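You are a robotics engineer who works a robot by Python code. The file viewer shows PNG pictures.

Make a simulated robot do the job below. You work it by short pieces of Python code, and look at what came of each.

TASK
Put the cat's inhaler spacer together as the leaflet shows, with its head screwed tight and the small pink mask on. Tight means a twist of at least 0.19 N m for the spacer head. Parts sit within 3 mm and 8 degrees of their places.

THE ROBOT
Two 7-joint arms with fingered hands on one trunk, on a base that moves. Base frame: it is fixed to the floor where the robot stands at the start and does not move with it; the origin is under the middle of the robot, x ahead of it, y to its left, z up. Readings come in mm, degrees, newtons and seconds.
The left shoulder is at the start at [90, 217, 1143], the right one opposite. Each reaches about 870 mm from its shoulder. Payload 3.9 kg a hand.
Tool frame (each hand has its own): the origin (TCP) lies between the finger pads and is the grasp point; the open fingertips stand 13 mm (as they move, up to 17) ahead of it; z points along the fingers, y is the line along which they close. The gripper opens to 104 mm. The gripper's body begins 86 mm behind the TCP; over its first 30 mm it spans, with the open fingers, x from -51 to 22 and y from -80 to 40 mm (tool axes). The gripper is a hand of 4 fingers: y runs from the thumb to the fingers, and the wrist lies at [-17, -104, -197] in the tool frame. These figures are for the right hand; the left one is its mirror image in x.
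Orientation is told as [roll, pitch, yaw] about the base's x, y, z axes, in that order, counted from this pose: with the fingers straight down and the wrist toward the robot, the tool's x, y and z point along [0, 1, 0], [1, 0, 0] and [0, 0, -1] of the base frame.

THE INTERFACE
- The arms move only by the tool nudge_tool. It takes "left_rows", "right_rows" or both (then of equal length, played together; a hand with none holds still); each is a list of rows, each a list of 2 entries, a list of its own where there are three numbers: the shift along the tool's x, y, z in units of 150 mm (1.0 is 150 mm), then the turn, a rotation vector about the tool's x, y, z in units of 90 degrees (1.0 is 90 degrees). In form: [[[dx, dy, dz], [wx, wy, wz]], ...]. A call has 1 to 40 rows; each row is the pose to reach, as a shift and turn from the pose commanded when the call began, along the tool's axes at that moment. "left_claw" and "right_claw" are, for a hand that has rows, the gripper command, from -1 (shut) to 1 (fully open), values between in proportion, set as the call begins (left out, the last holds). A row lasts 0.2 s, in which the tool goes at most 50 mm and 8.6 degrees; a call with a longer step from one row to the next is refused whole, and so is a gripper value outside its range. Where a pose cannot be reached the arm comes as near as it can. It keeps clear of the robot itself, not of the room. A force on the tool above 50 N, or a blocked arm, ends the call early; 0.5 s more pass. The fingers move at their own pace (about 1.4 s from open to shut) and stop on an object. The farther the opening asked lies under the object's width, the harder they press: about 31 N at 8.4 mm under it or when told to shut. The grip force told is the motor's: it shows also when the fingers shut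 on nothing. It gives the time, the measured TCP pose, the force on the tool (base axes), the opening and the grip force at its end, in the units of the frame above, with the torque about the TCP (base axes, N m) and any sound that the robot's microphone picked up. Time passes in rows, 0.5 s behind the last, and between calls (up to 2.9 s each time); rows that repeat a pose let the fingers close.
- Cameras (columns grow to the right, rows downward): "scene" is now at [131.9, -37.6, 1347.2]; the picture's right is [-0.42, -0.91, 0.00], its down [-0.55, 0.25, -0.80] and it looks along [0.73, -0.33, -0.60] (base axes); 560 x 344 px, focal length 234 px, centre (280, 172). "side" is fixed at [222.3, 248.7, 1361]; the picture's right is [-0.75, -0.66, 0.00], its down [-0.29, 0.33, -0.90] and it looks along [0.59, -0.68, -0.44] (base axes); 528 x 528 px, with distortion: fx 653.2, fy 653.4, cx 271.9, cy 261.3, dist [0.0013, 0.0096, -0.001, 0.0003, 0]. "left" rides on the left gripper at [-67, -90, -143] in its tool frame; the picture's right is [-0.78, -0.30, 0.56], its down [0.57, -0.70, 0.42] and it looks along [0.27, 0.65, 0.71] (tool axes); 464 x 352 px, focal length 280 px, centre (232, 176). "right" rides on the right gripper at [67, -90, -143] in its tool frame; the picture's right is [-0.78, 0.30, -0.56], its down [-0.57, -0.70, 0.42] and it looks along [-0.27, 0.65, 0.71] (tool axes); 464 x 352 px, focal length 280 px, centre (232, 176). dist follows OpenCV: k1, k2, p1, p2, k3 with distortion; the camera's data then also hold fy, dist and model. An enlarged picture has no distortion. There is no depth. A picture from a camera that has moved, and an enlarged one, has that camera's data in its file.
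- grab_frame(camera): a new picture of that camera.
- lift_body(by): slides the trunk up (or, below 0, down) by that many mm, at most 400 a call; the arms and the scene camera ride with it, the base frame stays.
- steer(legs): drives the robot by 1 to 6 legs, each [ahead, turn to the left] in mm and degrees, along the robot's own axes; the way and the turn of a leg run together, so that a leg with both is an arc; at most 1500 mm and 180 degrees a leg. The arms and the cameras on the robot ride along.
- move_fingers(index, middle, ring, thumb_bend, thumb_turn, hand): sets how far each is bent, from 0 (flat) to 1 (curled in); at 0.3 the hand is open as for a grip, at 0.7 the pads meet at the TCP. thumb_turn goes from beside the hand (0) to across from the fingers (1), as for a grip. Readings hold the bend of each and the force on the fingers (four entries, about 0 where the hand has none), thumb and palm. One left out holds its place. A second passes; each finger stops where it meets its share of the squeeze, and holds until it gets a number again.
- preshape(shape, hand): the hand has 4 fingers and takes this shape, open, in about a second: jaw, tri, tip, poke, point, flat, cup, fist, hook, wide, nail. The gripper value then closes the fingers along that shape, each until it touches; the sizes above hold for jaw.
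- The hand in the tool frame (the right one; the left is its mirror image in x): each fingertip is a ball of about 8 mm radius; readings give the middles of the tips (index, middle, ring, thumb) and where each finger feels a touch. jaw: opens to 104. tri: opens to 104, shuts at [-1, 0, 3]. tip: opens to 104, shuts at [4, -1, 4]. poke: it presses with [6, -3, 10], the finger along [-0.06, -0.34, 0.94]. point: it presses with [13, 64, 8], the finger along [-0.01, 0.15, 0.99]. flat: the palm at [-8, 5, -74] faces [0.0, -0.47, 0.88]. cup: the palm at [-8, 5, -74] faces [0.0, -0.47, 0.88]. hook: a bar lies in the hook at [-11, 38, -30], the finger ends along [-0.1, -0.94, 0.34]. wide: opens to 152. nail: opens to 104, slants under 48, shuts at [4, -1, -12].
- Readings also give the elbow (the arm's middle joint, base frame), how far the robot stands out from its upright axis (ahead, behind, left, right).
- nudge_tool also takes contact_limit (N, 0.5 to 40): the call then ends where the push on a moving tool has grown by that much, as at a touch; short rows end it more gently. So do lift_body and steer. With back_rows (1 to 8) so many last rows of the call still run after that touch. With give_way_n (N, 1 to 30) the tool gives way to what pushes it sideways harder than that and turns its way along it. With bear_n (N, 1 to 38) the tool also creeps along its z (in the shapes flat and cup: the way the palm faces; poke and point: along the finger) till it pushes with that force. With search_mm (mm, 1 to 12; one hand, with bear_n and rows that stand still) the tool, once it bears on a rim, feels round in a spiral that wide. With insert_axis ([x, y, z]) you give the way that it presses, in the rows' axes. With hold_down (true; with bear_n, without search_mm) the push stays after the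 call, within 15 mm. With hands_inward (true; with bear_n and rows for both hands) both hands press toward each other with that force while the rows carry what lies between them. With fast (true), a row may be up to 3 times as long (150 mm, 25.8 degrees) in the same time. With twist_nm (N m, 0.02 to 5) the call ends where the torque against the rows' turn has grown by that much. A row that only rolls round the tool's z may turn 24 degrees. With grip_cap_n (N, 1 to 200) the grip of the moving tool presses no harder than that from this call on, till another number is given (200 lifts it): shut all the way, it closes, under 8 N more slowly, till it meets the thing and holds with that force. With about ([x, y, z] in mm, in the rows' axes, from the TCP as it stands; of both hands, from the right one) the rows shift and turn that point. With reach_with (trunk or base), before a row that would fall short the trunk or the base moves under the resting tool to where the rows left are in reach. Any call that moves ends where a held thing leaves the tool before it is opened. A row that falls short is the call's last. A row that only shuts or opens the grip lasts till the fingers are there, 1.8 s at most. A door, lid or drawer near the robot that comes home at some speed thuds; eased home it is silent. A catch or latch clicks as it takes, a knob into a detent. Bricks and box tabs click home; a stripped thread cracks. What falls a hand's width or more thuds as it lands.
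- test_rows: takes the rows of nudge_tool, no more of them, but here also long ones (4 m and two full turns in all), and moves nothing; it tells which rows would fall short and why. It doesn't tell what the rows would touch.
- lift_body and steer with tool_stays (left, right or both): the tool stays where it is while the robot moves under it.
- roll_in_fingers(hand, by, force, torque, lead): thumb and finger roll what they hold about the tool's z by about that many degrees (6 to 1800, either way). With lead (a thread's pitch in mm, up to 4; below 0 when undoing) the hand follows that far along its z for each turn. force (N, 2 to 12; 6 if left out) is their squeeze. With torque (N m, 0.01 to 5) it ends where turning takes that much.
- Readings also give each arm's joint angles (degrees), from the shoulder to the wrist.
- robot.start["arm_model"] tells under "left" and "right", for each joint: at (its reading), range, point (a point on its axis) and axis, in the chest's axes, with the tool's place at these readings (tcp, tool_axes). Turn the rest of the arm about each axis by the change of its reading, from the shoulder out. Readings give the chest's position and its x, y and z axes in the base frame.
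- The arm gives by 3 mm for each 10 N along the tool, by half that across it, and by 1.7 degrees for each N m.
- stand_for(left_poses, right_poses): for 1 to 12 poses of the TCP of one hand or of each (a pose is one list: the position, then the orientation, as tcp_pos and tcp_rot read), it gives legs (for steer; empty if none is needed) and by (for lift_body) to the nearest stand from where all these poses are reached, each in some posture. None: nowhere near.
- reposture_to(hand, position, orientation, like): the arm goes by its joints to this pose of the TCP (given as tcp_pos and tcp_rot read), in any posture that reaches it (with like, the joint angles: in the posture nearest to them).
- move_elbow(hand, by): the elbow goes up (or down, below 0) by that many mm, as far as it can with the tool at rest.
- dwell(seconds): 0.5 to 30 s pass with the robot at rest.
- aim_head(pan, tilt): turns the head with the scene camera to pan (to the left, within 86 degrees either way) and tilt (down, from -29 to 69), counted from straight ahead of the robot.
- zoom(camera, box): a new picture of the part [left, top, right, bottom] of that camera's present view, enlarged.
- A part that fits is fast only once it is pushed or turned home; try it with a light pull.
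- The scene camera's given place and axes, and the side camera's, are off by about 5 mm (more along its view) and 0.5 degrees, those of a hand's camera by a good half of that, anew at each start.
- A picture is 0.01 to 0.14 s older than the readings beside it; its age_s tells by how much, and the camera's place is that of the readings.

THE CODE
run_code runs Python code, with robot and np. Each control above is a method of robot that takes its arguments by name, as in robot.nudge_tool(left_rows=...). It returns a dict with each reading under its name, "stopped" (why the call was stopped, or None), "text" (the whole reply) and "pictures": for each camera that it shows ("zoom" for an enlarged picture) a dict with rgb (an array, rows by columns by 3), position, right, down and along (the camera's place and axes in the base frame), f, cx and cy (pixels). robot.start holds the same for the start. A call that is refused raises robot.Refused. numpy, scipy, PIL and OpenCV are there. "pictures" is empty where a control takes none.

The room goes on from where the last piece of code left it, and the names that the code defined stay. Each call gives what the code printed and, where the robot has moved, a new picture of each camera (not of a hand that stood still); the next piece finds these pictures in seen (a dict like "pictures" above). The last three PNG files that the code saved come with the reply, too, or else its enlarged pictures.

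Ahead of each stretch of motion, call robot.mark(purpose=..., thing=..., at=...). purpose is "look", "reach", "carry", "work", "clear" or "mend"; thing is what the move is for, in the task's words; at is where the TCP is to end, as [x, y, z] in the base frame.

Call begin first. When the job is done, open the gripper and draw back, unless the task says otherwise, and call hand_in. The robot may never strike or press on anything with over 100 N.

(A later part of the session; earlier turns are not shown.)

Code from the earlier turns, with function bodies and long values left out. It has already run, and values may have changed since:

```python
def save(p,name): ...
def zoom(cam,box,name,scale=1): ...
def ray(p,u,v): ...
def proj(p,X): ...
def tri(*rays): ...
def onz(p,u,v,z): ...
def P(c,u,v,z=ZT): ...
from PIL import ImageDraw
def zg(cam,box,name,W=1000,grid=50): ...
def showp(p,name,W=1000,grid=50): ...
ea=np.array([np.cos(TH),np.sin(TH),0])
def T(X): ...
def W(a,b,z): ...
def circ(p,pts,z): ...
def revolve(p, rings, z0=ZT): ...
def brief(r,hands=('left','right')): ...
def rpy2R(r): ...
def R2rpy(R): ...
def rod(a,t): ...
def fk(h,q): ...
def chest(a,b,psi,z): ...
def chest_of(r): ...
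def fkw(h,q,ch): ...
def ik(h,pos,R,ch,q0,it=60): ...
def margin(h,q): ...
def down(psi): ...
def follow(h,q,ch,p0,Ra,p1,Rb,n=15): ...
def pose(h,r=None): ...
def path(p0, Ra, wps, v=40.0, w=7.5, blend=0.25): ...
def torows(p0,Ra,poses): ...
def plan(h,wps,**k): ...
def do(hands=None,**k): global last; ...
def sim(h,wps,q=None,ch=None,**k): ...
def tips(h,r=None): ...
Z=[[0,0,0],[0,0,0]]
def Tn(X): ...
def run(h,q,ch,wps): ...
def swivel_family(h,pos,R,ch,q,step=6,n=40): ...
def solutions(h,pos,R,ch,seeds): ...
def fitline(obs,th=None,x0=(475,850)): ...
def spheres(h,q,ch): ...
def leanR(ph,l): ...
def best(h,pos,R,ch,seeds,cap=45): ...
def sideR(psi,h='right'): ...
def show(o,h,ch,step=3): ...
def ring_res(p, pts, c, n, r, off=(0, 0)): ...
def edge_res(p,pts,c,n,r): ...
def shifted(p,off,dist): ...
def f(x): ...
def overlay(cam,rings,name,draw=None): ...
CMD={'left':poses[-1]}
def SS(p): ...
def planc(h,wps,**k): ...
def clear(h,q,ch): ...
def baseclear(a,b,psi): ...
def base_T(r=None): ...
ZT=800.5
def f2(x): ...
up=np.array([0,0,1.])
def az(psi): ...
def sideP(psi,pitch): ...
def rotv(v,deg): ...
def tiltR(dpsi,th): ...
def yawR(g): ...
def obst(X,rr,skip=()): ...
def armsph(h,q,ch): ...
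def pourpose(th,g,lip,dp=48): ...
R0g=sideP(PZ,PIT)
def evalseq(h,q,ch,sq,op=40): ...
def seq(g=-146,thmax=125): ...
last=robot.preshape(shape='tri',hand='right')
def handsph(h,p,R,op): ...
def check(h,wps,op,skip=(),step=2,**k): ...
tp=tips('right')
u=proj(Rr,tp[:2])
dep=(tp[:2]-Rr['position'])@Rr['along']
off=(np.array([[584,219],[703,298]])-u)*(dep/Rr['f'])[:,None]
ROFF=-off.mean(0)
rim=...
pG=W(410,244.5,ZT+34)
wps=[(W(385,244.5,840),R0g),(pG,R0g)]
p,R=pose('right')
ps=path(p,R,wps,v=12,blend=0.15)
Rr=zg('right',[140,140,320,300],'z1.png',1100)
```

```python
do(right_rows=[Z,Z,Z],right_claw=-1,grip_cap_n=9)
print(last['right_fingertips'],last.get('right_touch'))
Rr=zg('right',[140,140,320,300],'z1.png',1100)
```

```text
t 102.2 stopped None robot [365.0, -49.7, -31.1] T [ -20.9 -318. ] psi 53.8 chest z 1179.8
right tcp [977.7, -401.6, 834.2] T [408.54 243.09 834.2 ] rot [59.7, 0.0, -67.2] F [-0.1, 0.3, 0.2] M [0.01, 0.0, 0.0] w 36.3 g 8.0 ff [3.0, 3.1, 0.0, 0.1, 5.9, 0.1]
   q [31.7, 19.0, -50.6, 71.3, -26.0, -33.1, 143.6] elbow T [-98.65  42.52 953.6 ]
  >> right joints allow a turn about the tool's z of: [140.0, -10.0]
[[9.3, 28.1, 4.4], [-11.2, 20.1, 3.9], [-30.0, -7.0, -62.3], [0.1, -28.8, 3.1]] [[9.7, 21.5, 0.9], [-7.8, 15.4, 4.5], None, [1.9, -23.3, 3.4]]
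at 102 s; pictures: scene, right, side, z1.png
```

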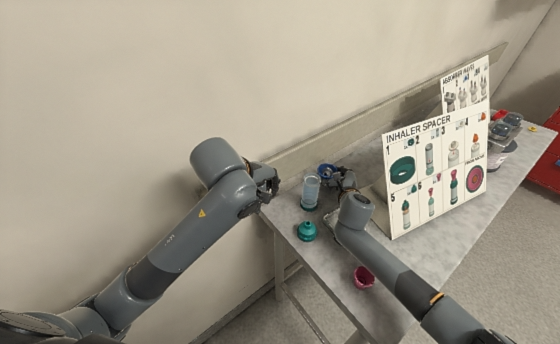

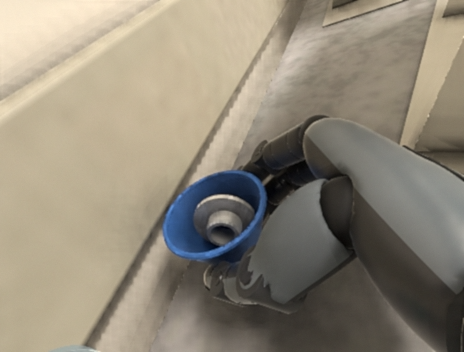

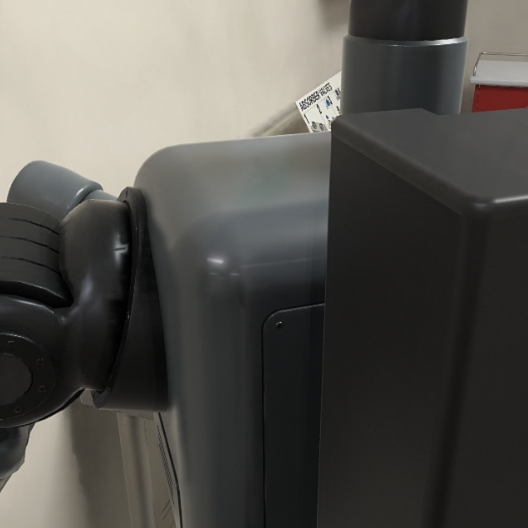

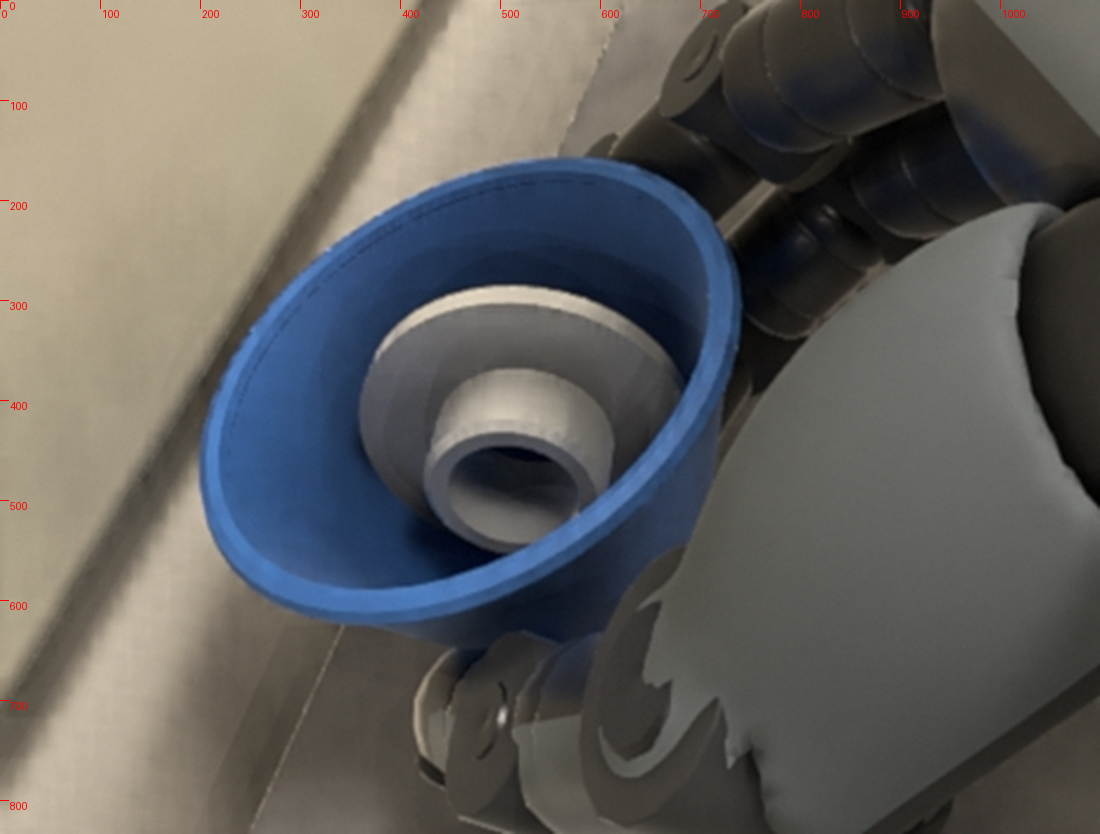

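```python
G=-146; DP=50
def seq(g=G):
    d=DP+g; lip=W(245,158,ZT+20)-az(d)*18; out=[]
    for th,gg,pos in [(0,0,W(392,236,905)),(0,0,W(380,205,975)),(12,0.1,W(335,140,990)),(45,0.35,W(280,122,968)),(68,0.75,W(250,150,918)),(80,1,W(248,190,880))]:
        out.append((pos,yawR(g*gg)@tiltR(DP,th)@R0g))
    return out,[pourpose(th,g,lip,DP) for th in (90,100,110,120)]
s1,s2=seq()
check('right',[(pG+up*40-ea*8,R0g)]+s1+s2,38,step=2,v=30,w=7.5,blend=0.2)
rows,end=planc('right',[(CMD['right'][0]+up*40-ea*8,R0g)],v=15)
do(right_rows=rows); CMD['right']=end
print(last['right_fingertips'],last.get('right_touch'))
Rr=zg('right',[140,140,320,300],'z1.png',1100)
```

```text
[408. 243. 841.] m 29 e 0.0 {'tube': 26, 'table': 17, 'tray': 39} arm {'pink': 36}
[397. 240. 890.] m 35 e 0.0 {'tube': 26, 'leaf': 41} arm {}
[386. 219. 943.] m 39 e 0.0 {'tube': 30, 'leaf': 36} arm {}
[367. 187. 979.] m 35 e 0.0 {'leaf': 35} arm {}
[337. 145. 988.] m 24 e 0.0 {} arm {}
[318. 135. 983.] m 23 e 0.0 {} arm {}
[302. 129. 977.] m 27 e 0.0 {'leaf': 39} arm {}
[286. 124. 970.] m 35 e 0.0 {'leaf': 36} arm {}
[275. 126. 960.] m 30 e 0.0 {'tube': 43, 'leaf': 30} arm {}
[268. 133. 949.] m 25 e 0.0 {'tube': 39, 'leaf': 30} arm {}
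[261. 139. 937.] m 21 e 0.0 {'tube': 34, 'leaf': 30} arm {}
[254. 146. 925.] m 18 e 0.0 {'tube': 31, 'leaf': 35} arm {}
[250. 156. 913.] m 17 e 0.0 {'tube': 31} arm {}
[249. 171. 898.] m 19 e 0.0 {'tube': 23} arm {}
[248. 186. 883.] m 22 e 0.0 {'tube': 24, 'tray': 33} arm {}
[249. 200. 858.] m 25 e 0.0 {'tube': 19, 'table': 18, 'tray': 4} arm {}
[249. 193. 860.] m 21 e 0.0 {'tube': 13, 'head': 38, 'table': 17, 'tray': 2} arm {}
[248. 184. 863.] m 15 e 0.0 {'tube': 14, 'head': 26, 'table': 19, 'tray': 4} arm {}
[248. 183. 863.] m 14 e 0.0 {'tube': 15, 'head': 24, 'table': 19, 'tray': 5} arm {}
t 103.5 stopped None robot [365.0, -49.7, -31.1] T [ -20.9 -318. ] psi 53.8 chest z 1183.4
right tcp [970.5, -404.6, 874.6] T [400.74 243.08 874.6 ] rot [59.7, 0.0, -67.2] F [-0.5, -0.5, -1.2] M [0.03, 0.0, 0.0] w 36.0 g 9.1 ff [4.0, 3.6, 0.0, 0.0, 7.7, 0.0]
   q [32.5, 23.6, -50.9, 80.7, -18.6, -38.8, 138.7] elbow T [-116.2    58.05  963.4 ]
  >> right joints allow a turn about the tool's z of: [140.0, -20.0]
[[9.7, 26.6, 4.0], [-11.1, 19.8, 2.3], [-30.1, -5.1, -64.2], [0.1, -28.8, 3.1]] [[11.1, 21.6, 1.5], [-7.5, 15.2, 4.3], None, [3.3, -23.0, 2.5]]
at 104 s; pictures: scene, right, side, z1.png
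```

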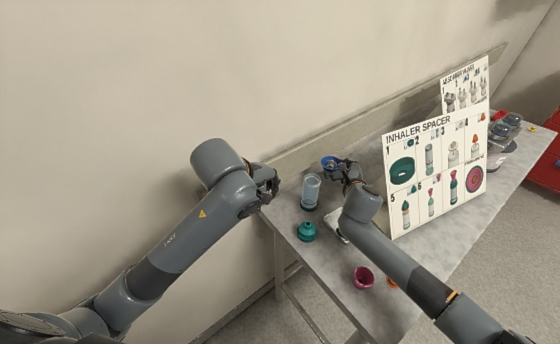

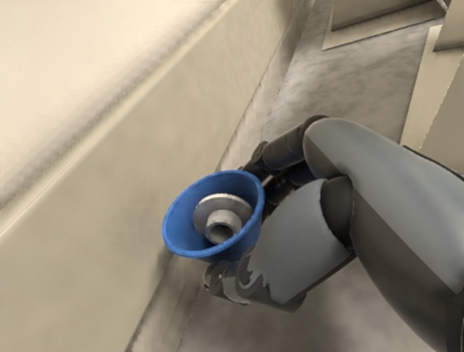

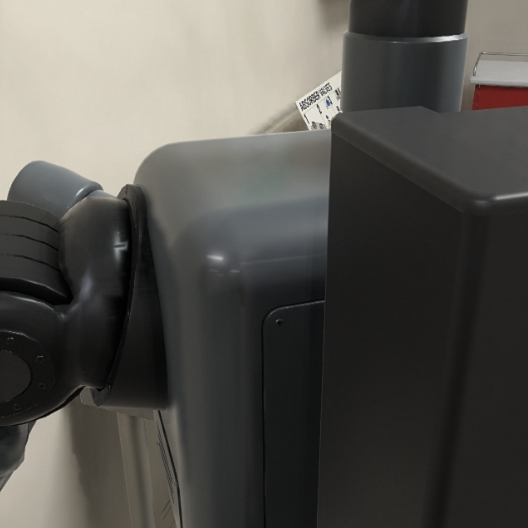

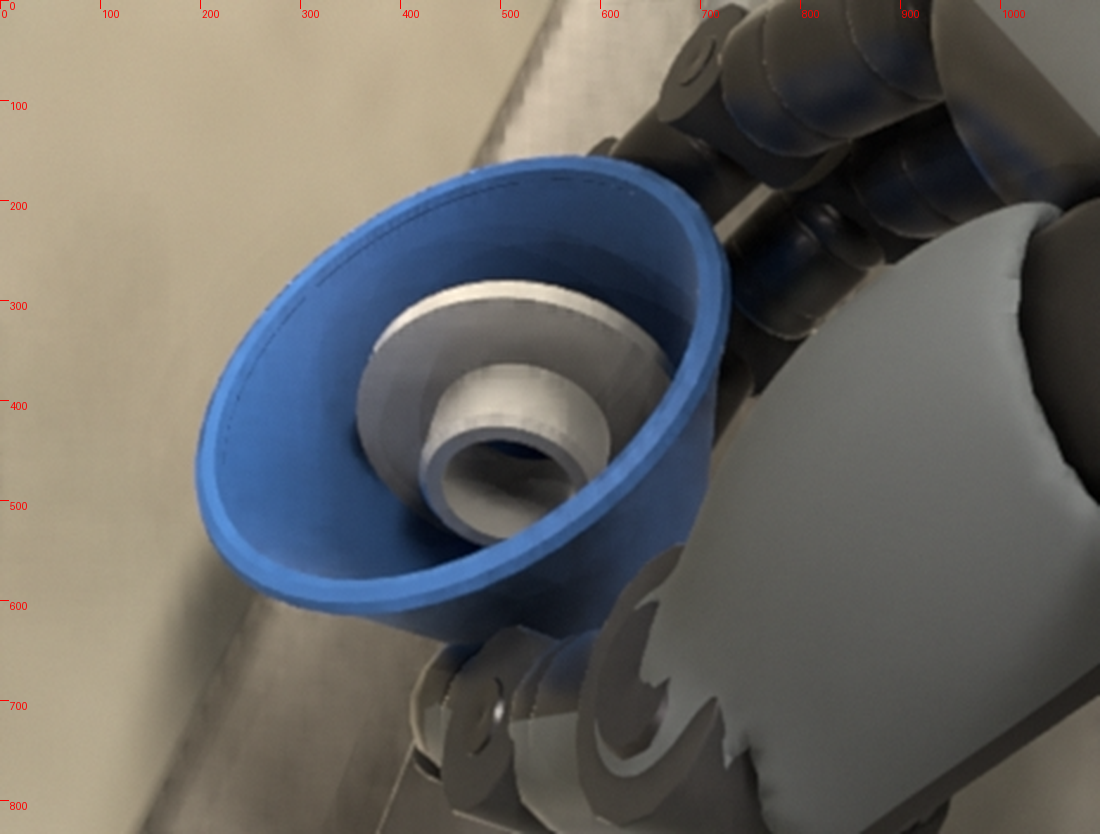

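```python
s1,s2=seq()
for p,R in s1+s2: print(np.round(T(p),1), np.round(R2rpy(R),1))
print(CMD['right'][0], pose('right')[0])
c=zg('scene',[270,120,420,300],'sc.png',900)
c2=robot.grab_frame(camera='right')['pictures']['right']
from PIL import Image
Image.fromarray(c2['rgb']).resize((928,704),Image.LANCZOS).save('r.png')
```

```text
[392. 236. 905.] [ 60.    0.  -67.3]
[380. 205. 975.] [ 60.    0.  -67.3]
[335. 140. 990.] [ 52.2   9.2 -53.3]
[280. 122. 968.] [ 27.3  32.8 -26.1]
[250. 150. 918.] [ 2.2 45.3 16.3]
[248. 190. 880.] [-14.7  49.   40.4]
[249.8 203.4 854. ] [-30.   50.   28.7]
[249.1 197.1 858.3] [-45.3  49.   17. ]
[248.4 190.3 861.4] [-59.5  46.    6.5]
[247.6 183.  863.3] [-71.9  41.6  -2.1]
[ 972.21 -405.43  874.5 ] [ 970.5 -404.6  874.6]
at 104 s; pictures: sc.png, r.png
```

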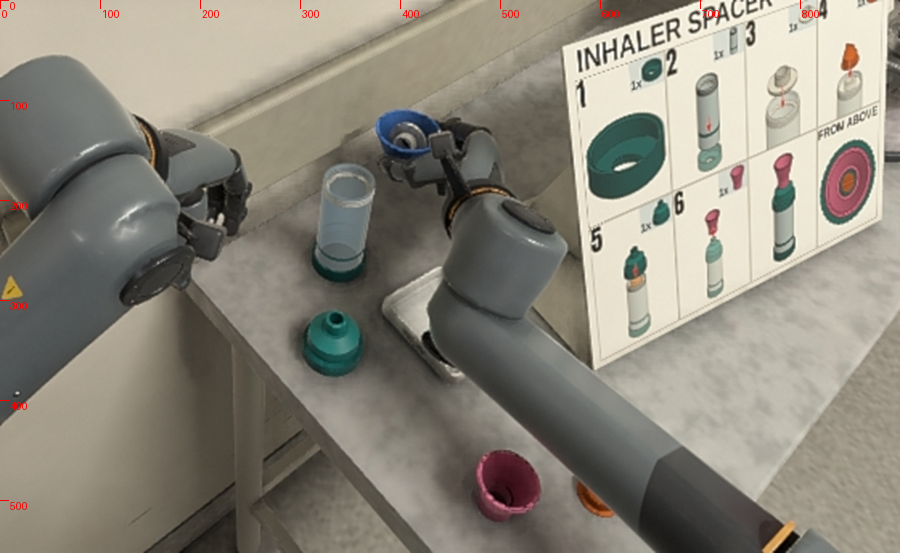

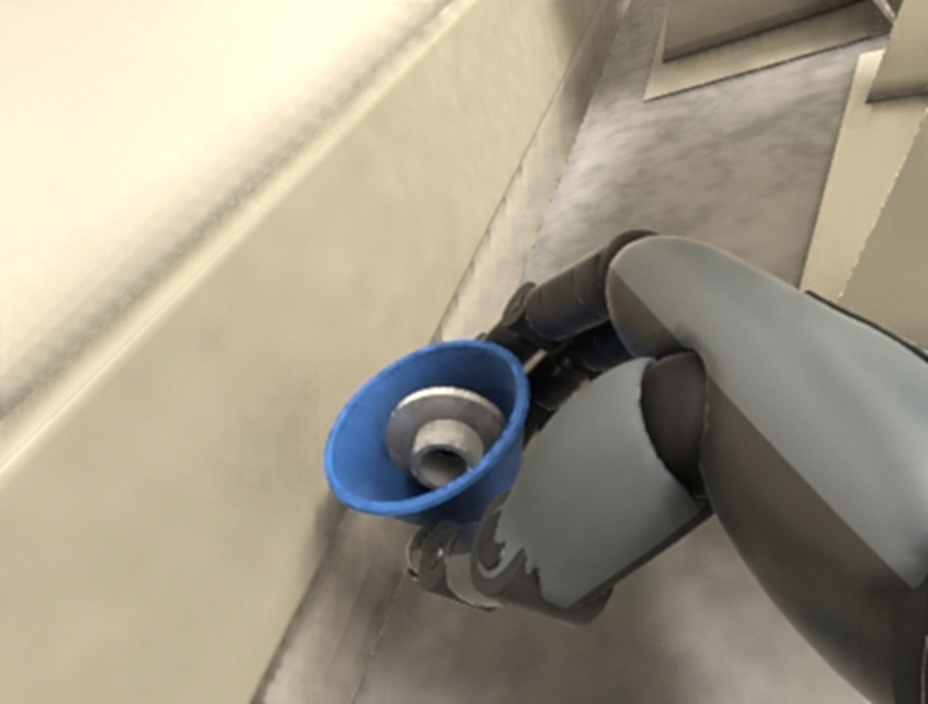

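```python
robot.mark(purpose='mend',thing='white valve seat (fallen into the blue mask)',at=[float(x) for x in s1[3][0]])
rows,end=planc('right',s1[:4],v=30,w=7.5,blend=0.2)
print(len(rows))
do(right_rows=rows); CMD['right']=end
print(T(pose('right')[0]))
c2=robot.grab_frame(camera='right')['pictures']['right']
Image.fromarray(c2['rgb']).resize((928,704),Image.LANCZOS).save('r.png')
c=zg('scene',[270,120,420,300],'sc.png',900)
```

```text
15
t 106.9 stopped None robot [365.0, -49.7, -31.1] T [ -20.9 -318. ] psi 53.8 chest z 1183.4
right tcp [811.5, -338.9, 968.6] T [279.41 121.11 968.6 ] rot [27.0, 33.0, -25.8] F [1.1, 0.2, -0.8] M [0.02, -0.01, -0.02] w 35.2 g 9.3 ff [3.7, 3.5, 0.0, 0.1, 6.7, 0.0]
   q [55.0, 46.6, -46.9, 106.6, 79.3, -82.1, 72.9] elbow T [-143.    152.42 1098.6 ]
  >> right joints allow a turn about the tool's z of: [100.0, -130.0]
[279.41 121.11 968.6 ]
at 107 s; pictures: scene, right, side, r.png, sc.png
```

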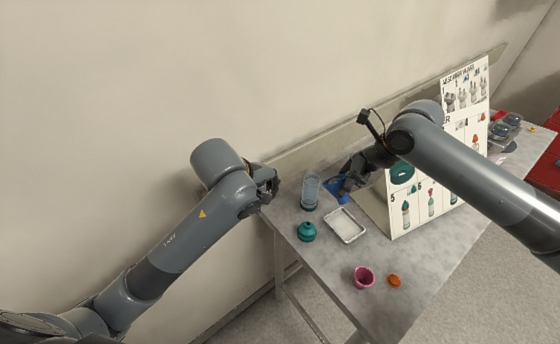

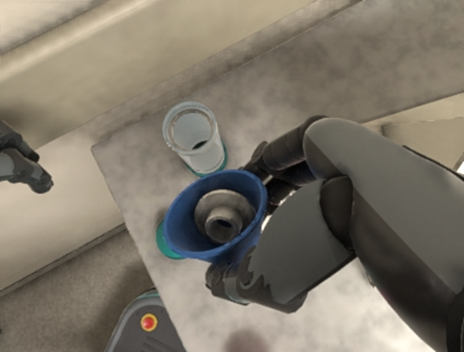

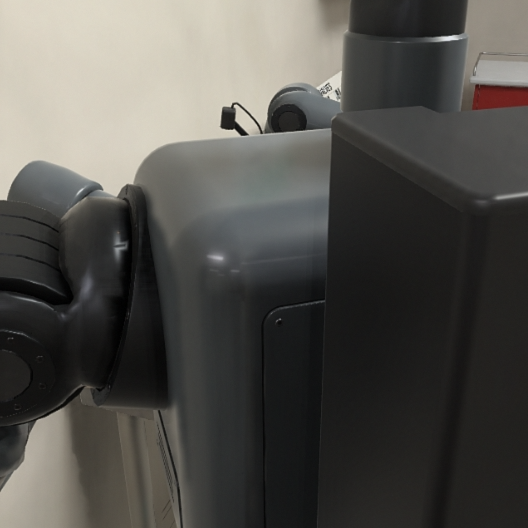

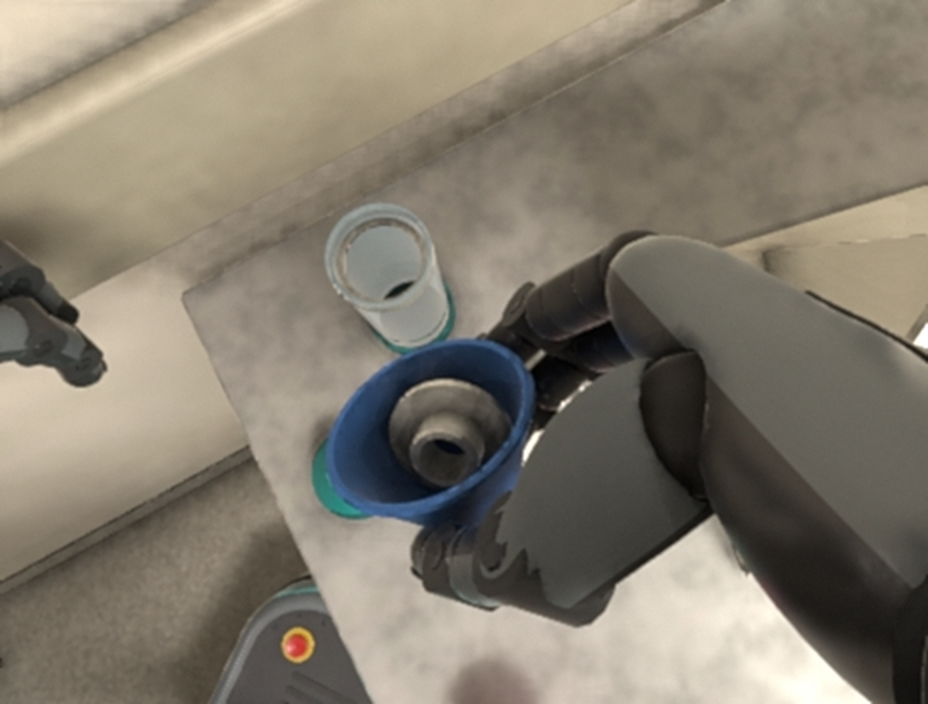

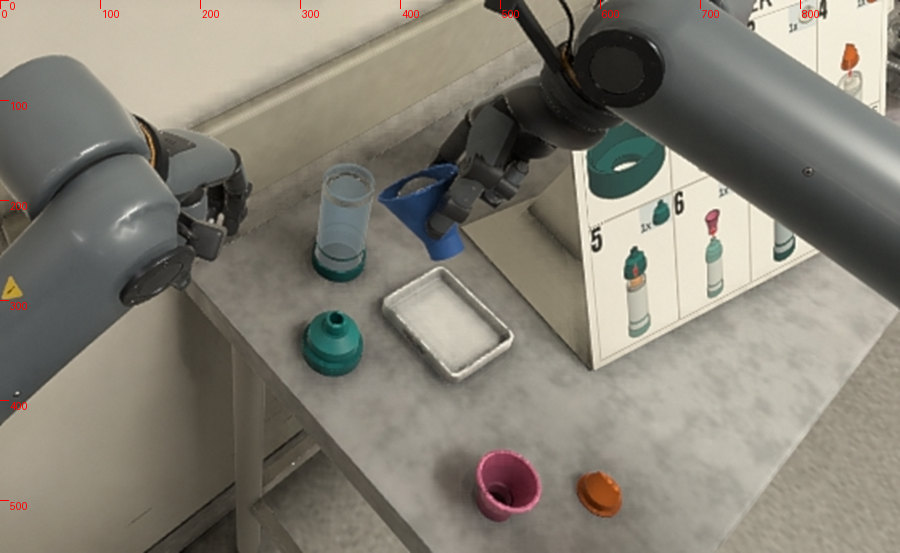

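```python
robot.mark(purpose='mend',thing='white valve seat (pour it out of the blue mask into the tray)',at=[float(x) for x in s1[5][0]])
rows,end=planc('right',s1[4:],v=25,w=7.5,blend=0.2)
print(len(rows))
do(right_rows=rows); CMD['right']=end
c2=robot.grab_frame(camera='right')['pictures']['right']
Image.fromarray(c2['rgb']).resize((928,704),Image.LANCZOS).save('r.png')
c=zg('scene',[300,180,390,260],'sc.png',900)
c2=robot.grab_frame(camera='left')['pictures']['left']
Image.fromarray(c2['rgb']).resize((928,704),Image.LANCZOS).save('l.png')
```

```text
16
t 110.5 stopped None robot [365.0, -49.7, -31.1] T [ -20.9 -318. ] psi 53.8 chest z 1181.4
right tcp [808.1, -413.2, 880.3] T [247.6  188.34 880.3 ] rot [-14.5, 49.1, 40.6] F [-0.5, -0.1, -0.6] M [0.02, -0.01, -0.01] w 35.2 g 9.2 ff [4.1, 3.3, 0.0, 0.0, 6.9, 0.0]
   q [71.8, 31.9, -76.3, 88.0, 65.9, -92.6, -11.2] elbow T [ -38.03  138.34 1129.  ]
  >> right joints allow a turn about the tool's z of: [110.0, -60.0]
at 110 s; pictures: scene, right, side, r.png, sc.png, l.png
```

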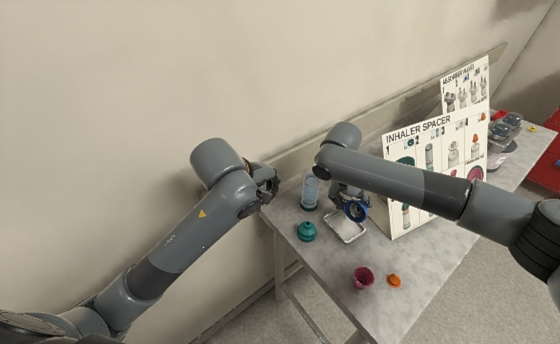

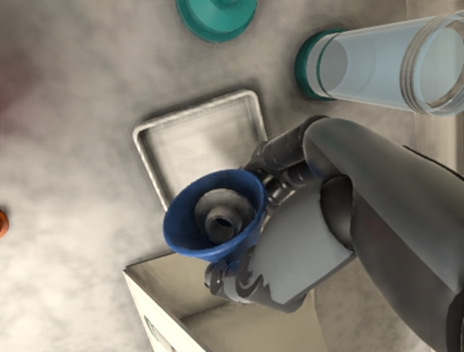

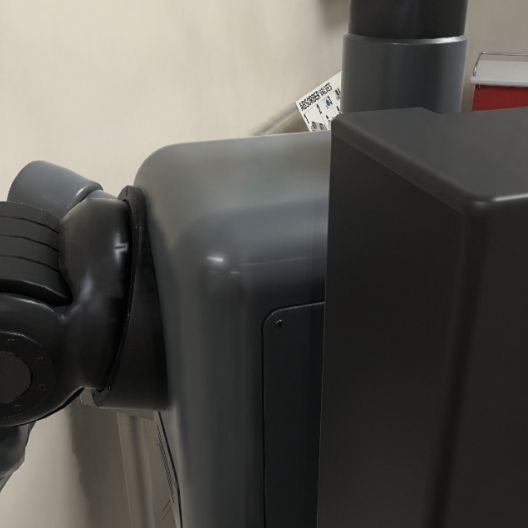

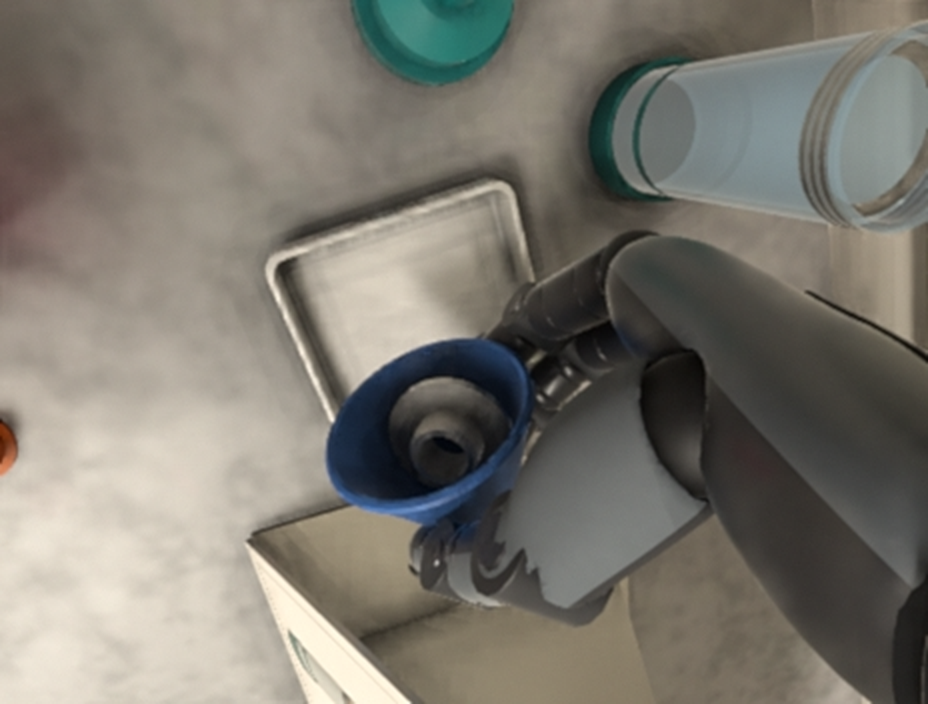

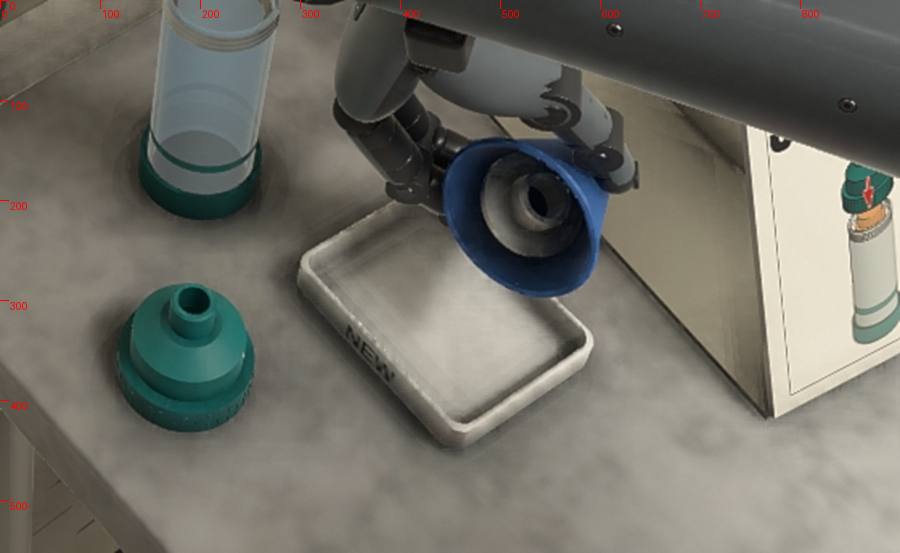

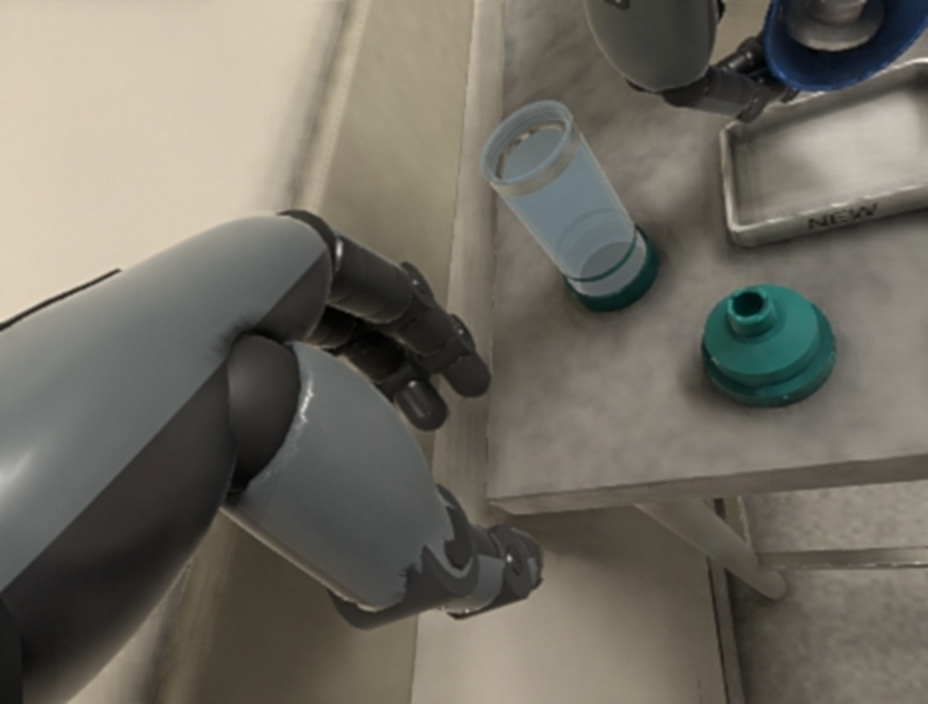

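```python
p,R=pose('right')
Rm=R@R0g.T
ax=Rm@up
# mask axis point at TCP: mask centre was (411,242.3) when TCP (410,244.5)
o=p+Rm@(W(411,242.3,ZT)-pG)
rim=np.array([o+Rm@(33.5*az(t)+up*61.6) for t in range(0,360,10)])
print('lowest rim',T(rim[np.argmin(rim[:,2])]), 'axis',Tn(ax) if 'Tn' in globals() else ax)
def ov(cam,pts,name,col=(255,255,0)):
    im=Image.fromarray(cam['rgb'].astype(np.uint8)); d=ImageDraw.Draw(im)
    for x in pts:
        u,v=proj(cam,x); d.ellipse([u-1.5,v-1.5,u+1.5,v+1.5],fill=col)
    im.save(name)
tr=[W(a,b,815) for a in np.linspace(205,310,12) for b in (117,203)]+[W(a,b,815) for a in (205,310) for b in np.linspace(117,203,10)]
c=zg('scene',[300,180,390,260],'sc.png',900)
ov(c,list(rim)+tr,'sc.png')
cr=showp(robot.grab_frame(camera='right')['pictures']['right'],'r.png',928); ov(cr,list(rim)+tr,'r.png')
cl=showp(robot.grab_frame(camera='left')['pictures']['left'],'l.png',928); ov(cl,list(rim)+tr,'l.png')
print([T(t).round() for t in tips('right')])
```

```text
lowest rim [241.88 155.91 853.18] axis [[-338.55 -505.68    0.17]]
[array([257., 176., 856.]), array([263., 196., 864.]), array([299., 186., 930.]), array([229., 195., 900.])]
at 110 s; pictures: sc.png, r.png, l.png
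```

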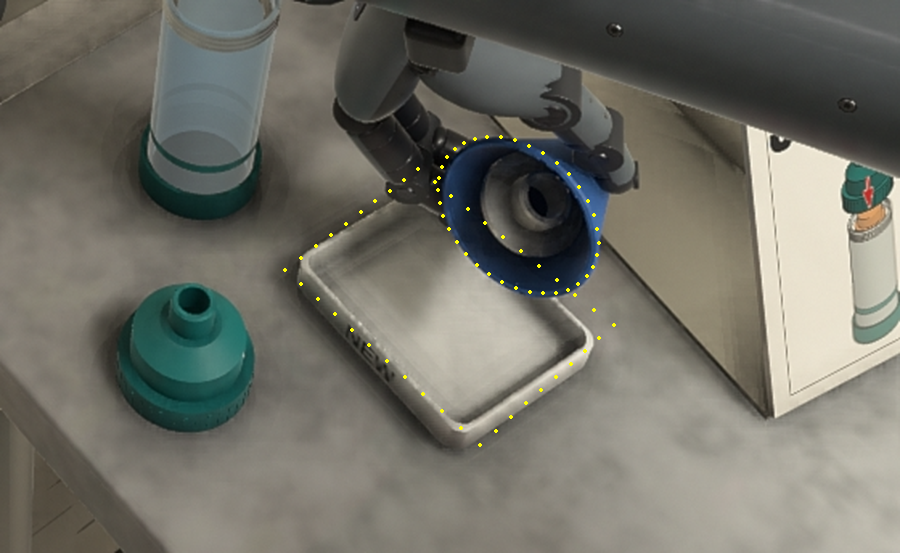

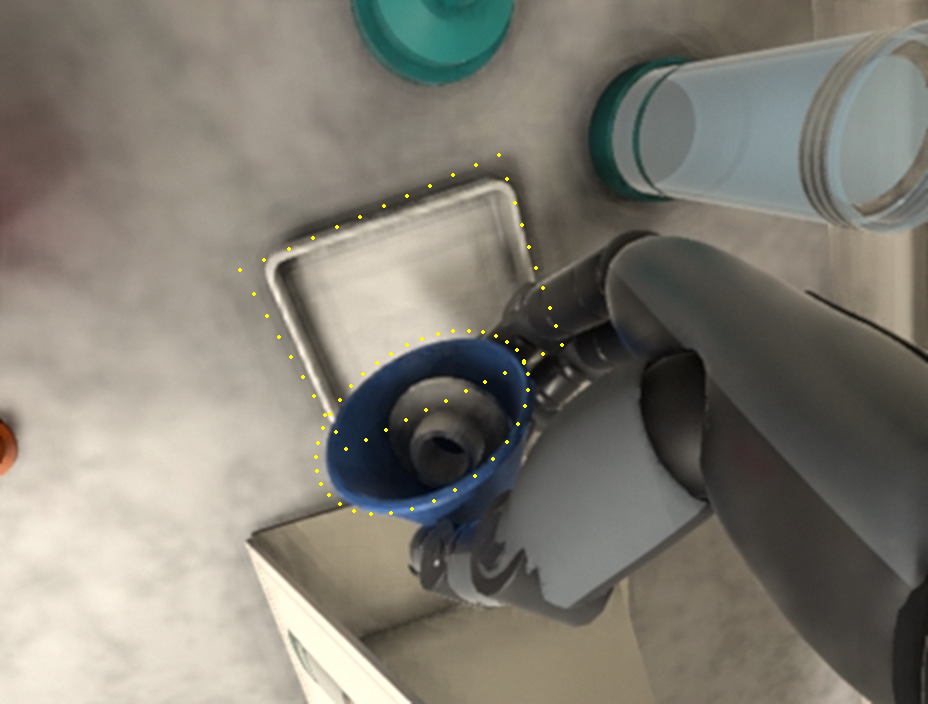

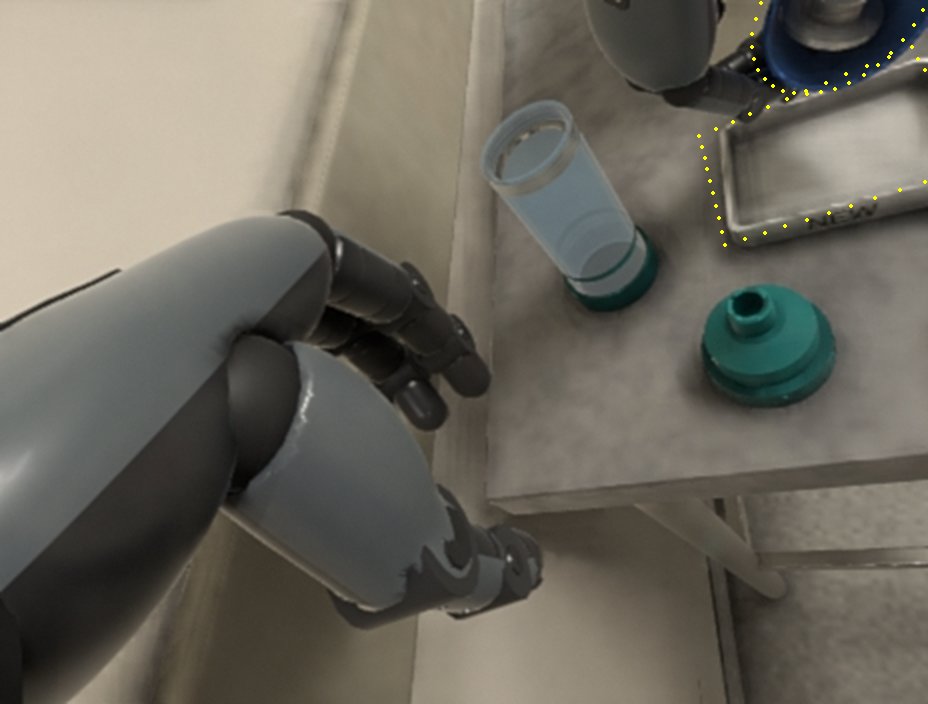

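```python
robot.mark(purpose='mend',thing='white valve seat (pour it out of the blue mask into the tray)',at=[float(x) for x in s2[1][0]])
rows,end=planc('right',s2[:2],v=10,w=4,blend=0.15)
print(len(rows))
do(right_rows=rows,contact_limit=4); CMD['right']=end
cr=showp(robot.grab_frame(camera='right')['pictures']['right'],'r.png',928)
c=zg('scene',[300,180,390,260],'sc.png',900)
cl=showp(robot.grab_frame(camera='left')['pictures']['left'],'l.png',928)
```

```text
8
t 112.9 stopped None robot [365.0, -49.7, -31.1] T [ -20.9 -318. ] psi 53.8 chest z 1181.8
right tcp [811.5, -418.8, 860.3] T [248.57 194.82 860.3 ] rot [-45.7, 49.2, 17.0] F [0.1, 0.3, 0.4] M [0.01, 0.01, 0.01] w 35.2 g 8.6 ff [3.7, 3.4, 0.1, 0.0, 6.9, 0.1]
   q [72.0, 29.7, -87.8, 91.7, 47.1, -92.4, 2.3] elbow T [ -31.88  135.82 1119.2 ]
  >> right joints allow a turn about the tool's z of: [120.0, -70.0]
at 113 s; pictures: scene, right, side, r.png, sc.png, l.png
```

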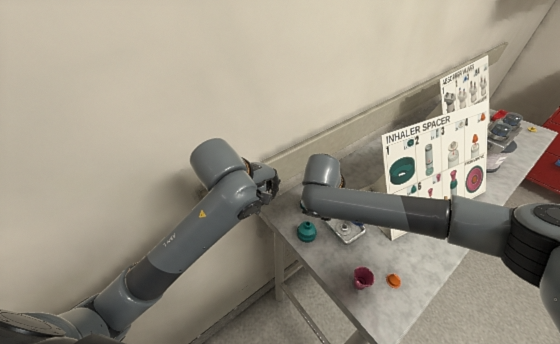

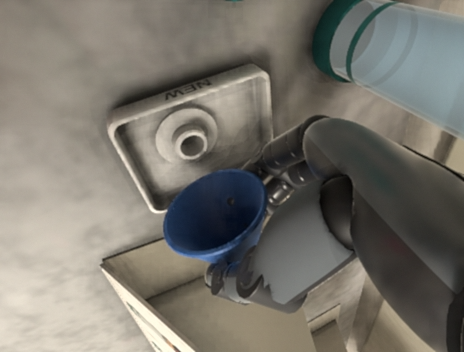

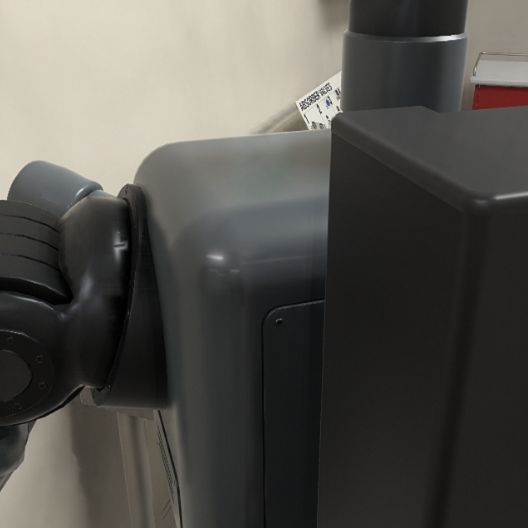

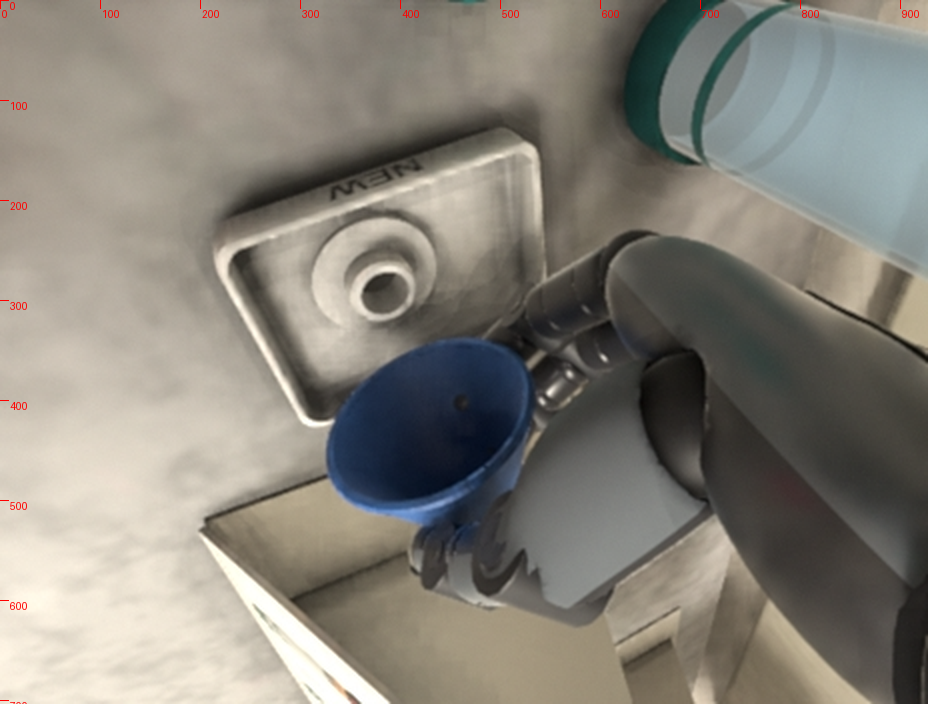

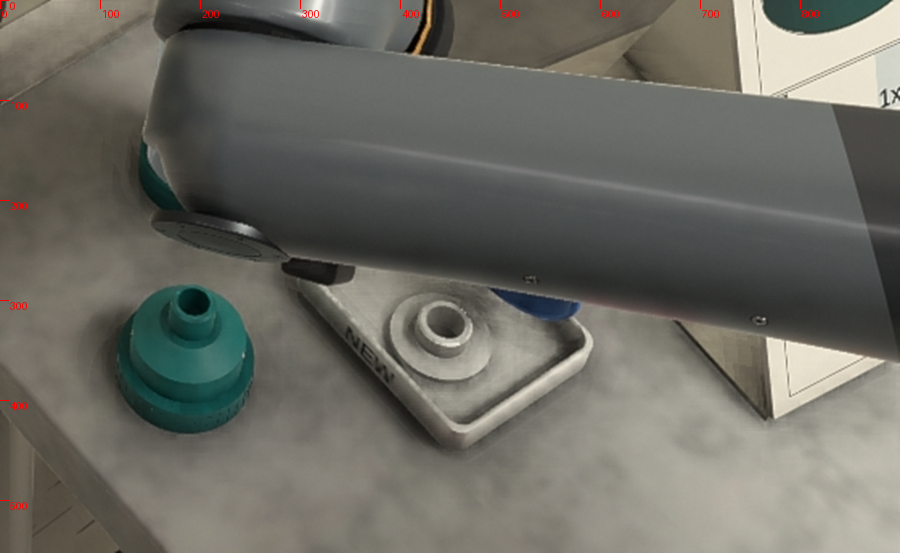

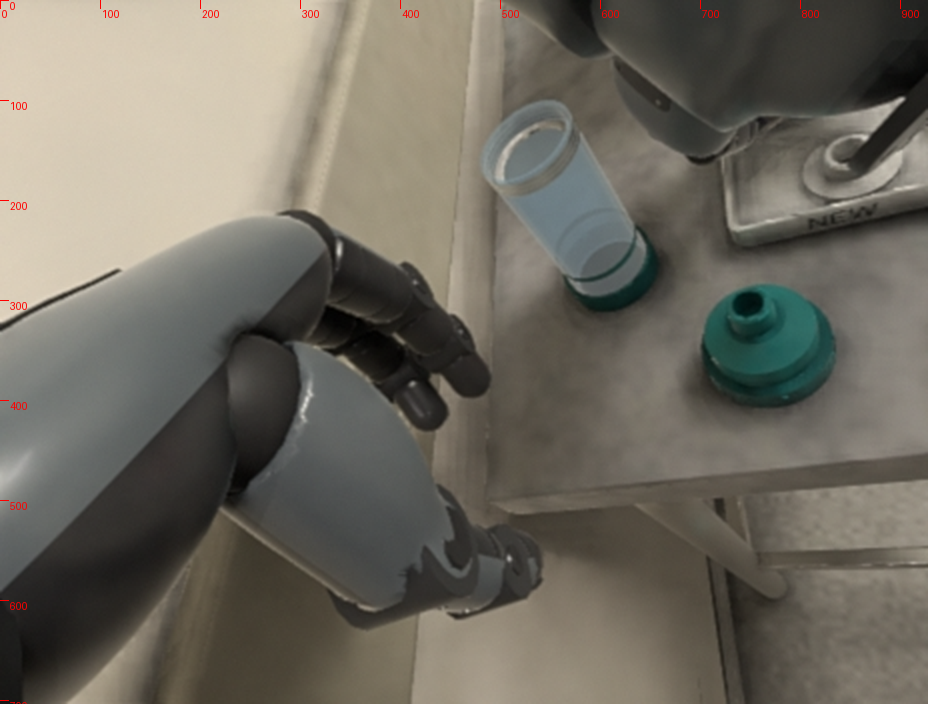

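```python
zr=zg('right',[140,90,240,180],'zr.png',900)
zs=zg('scene',[332,202,358,224],'zs.png',900)
back=[s1[5],s1[4],s1[3],s1[2],s1[1],s1[0],(W(410,244.5,842),R0g)]
check('right',back,36,v=35,w=7.5,blend=0.2)
```

```text
[248. 194. 862.] m 23 e 0.0 {'tube': 15, 'head': 44, 'table': 20, 'tray': 5} arm {}
[248. 191. 874.] m 24 e 0.0 {'tube': 23, 'table': 36, 'tray': 22} arm {}
[249. 181. 889.] m 21 e 0.0 {'tube': 24, 'tray': 40} arm {}
[249. 165. 903.] m 18 e 0.0 {'tube': 25} arm {}
[251. 151. 918.] m 16 e 0.0 {'tube': 34, 'leaf': 42} arm {}
[257. 144. 930.] m 18 e 0.0 {'tube': 31, 'leaf': 32} arm {}
[264. 137. 941.] m 22 e 0.0 {'tube': 38, 'leaf': 31} arm {}
[271. 130. 953.] m 27 e 0.0 {'tube': 40, 'leaf': 28} arm {}
[278. 124. 965.] m 32 e 0.0 {'leaf': 33} arm {}
[292. 126. 973.] m 32 e 0.0 {'leaf': 37} arm {}
[309. 131. 979.] m 26 e 0.0 {'leaf': 41} arm {}
[325. 137. 986.] m 23 e 0.0 {} arm {}
[349. 160. 985.] m 28 e 0.0 {'leaf': 43} arm {}
[379. 206. 965.] m 38 e 0.0 {'tube': 38, 'leaf': 34} arm {}
[392. 233. 907.] m 34 e 0.0 {'tube': 24, 'leaf': 44} arm {}
[408. 243. 850.] m 28 e 0.0 {'tube': 26, 'table': 26} arm {'pink': 44}
[410. 245. 842.] m 27 e 0.0 {'tube': 27, 'table': 18, 'tray': 40} arm {'pink': 38}
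at 113 s; pictures: zr.png, zs.png
```

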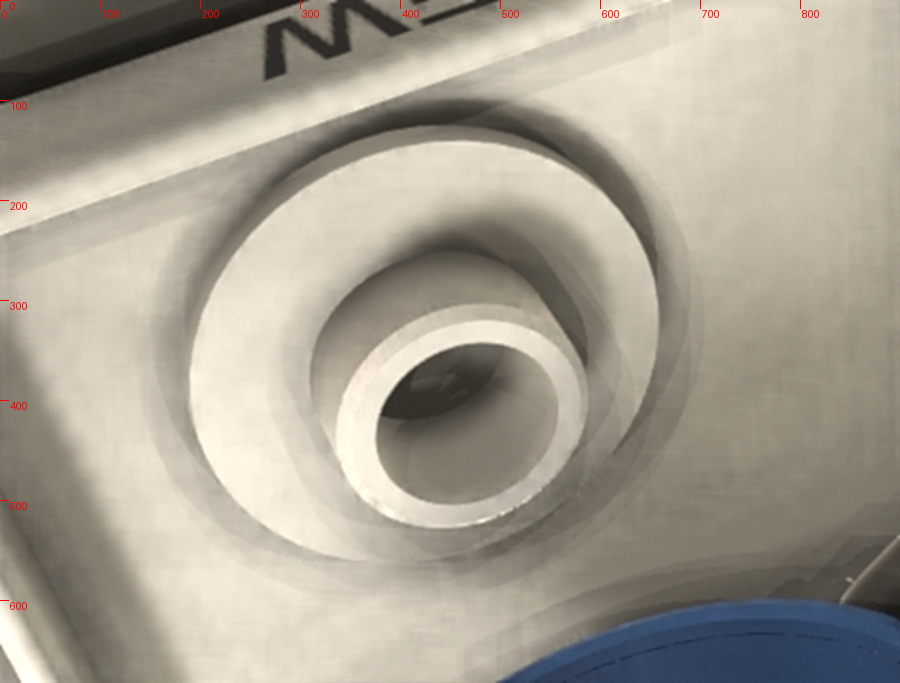

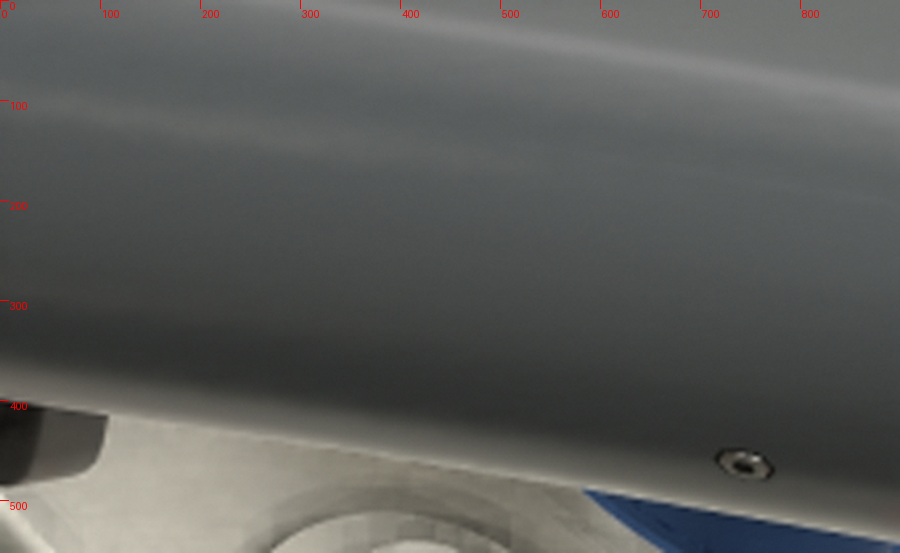

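```python
zrs=shifted(zr,ROFF,0)
disc=[(450,141),(620,222),(658,310),(190,375),(210,288),(270,207),(350,160),(215,475),(290,545)]
hole=[(490,343),(558,410),(520,475),(445,505),(376,440),(410,375)]
for z in (803,804,805,806,807):
    c_,r_,e_=circ(zrs,disc,z); c2_,r2_,e2_=circ(zrs,hole,z+10)
    print(z,T(np.r_[c_,z]).round(1),round(2*r_,2),round(e_,2),T(np.r_[c2_,z]).round(1),round(2*r2_,2),round(e2_,2))
robot.mark(purpose='mend',thing='big blue mask (back to its place)',at=[float(x) for x in pG])
rows,end=planc('right',back,v=35,w=8,blend=0.2)
print(len(rows))
assert len(rows)<=40
do(right_rows=rows); CMD['right']=end
cr=showp(robot.grab_frame(camera='right')['pictures']['right'],'r.png',928)
c=zg('scene',[285,140,378,220],'sc.png',900)
```

```text
803 [249.2 150.3 803. ] 42.2 0.37 [249.4 150.4 803. ] 15.68 0.32
804 [249.1 149.6 804. ] 41.93 0.37 [249.4 149.7 804. ] 15.58 0.31
805 [249.1 148.9 805. ] 41.66 0.37 [249.3 148.9 805. ] 15.47 0.31
806 [249.  148.2 806. ] 41.39 0.37 [249.3 148.2 806. ] 15.36 0.31
807 [249.  147.5 807. ] 41.12 0.36 [249.2 147.4 807. ] 15.25 0.31
30
t 119.5 stopped None robot [365.0, -49.7, -31.1] T [ -20.9 -318. ] psi 53.8 chest z 1181.5
right tcp [978.5, -401.1, 843.1] T [409.47 242.93 843.1 ] rot [59.7, 0.1, -67.1] F [0.2, -0.5, 0.2] M [0.03, -0.02, 0.0] w 33.4 g 9.2 ff [3.5, 3.5, 0.0, 0.0, 6.6, 0.0]
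   q [32.6, 20.3, -51.6, 72.9, -24.1, -34.3, 143.5] elbow T [-102.6    49.11  956.2 ]
  >> right joints allow a turn about the tool's z of: [140.0, -20.0]
at 119 s; pictures: scene, right, side, r.png, sc.png
```

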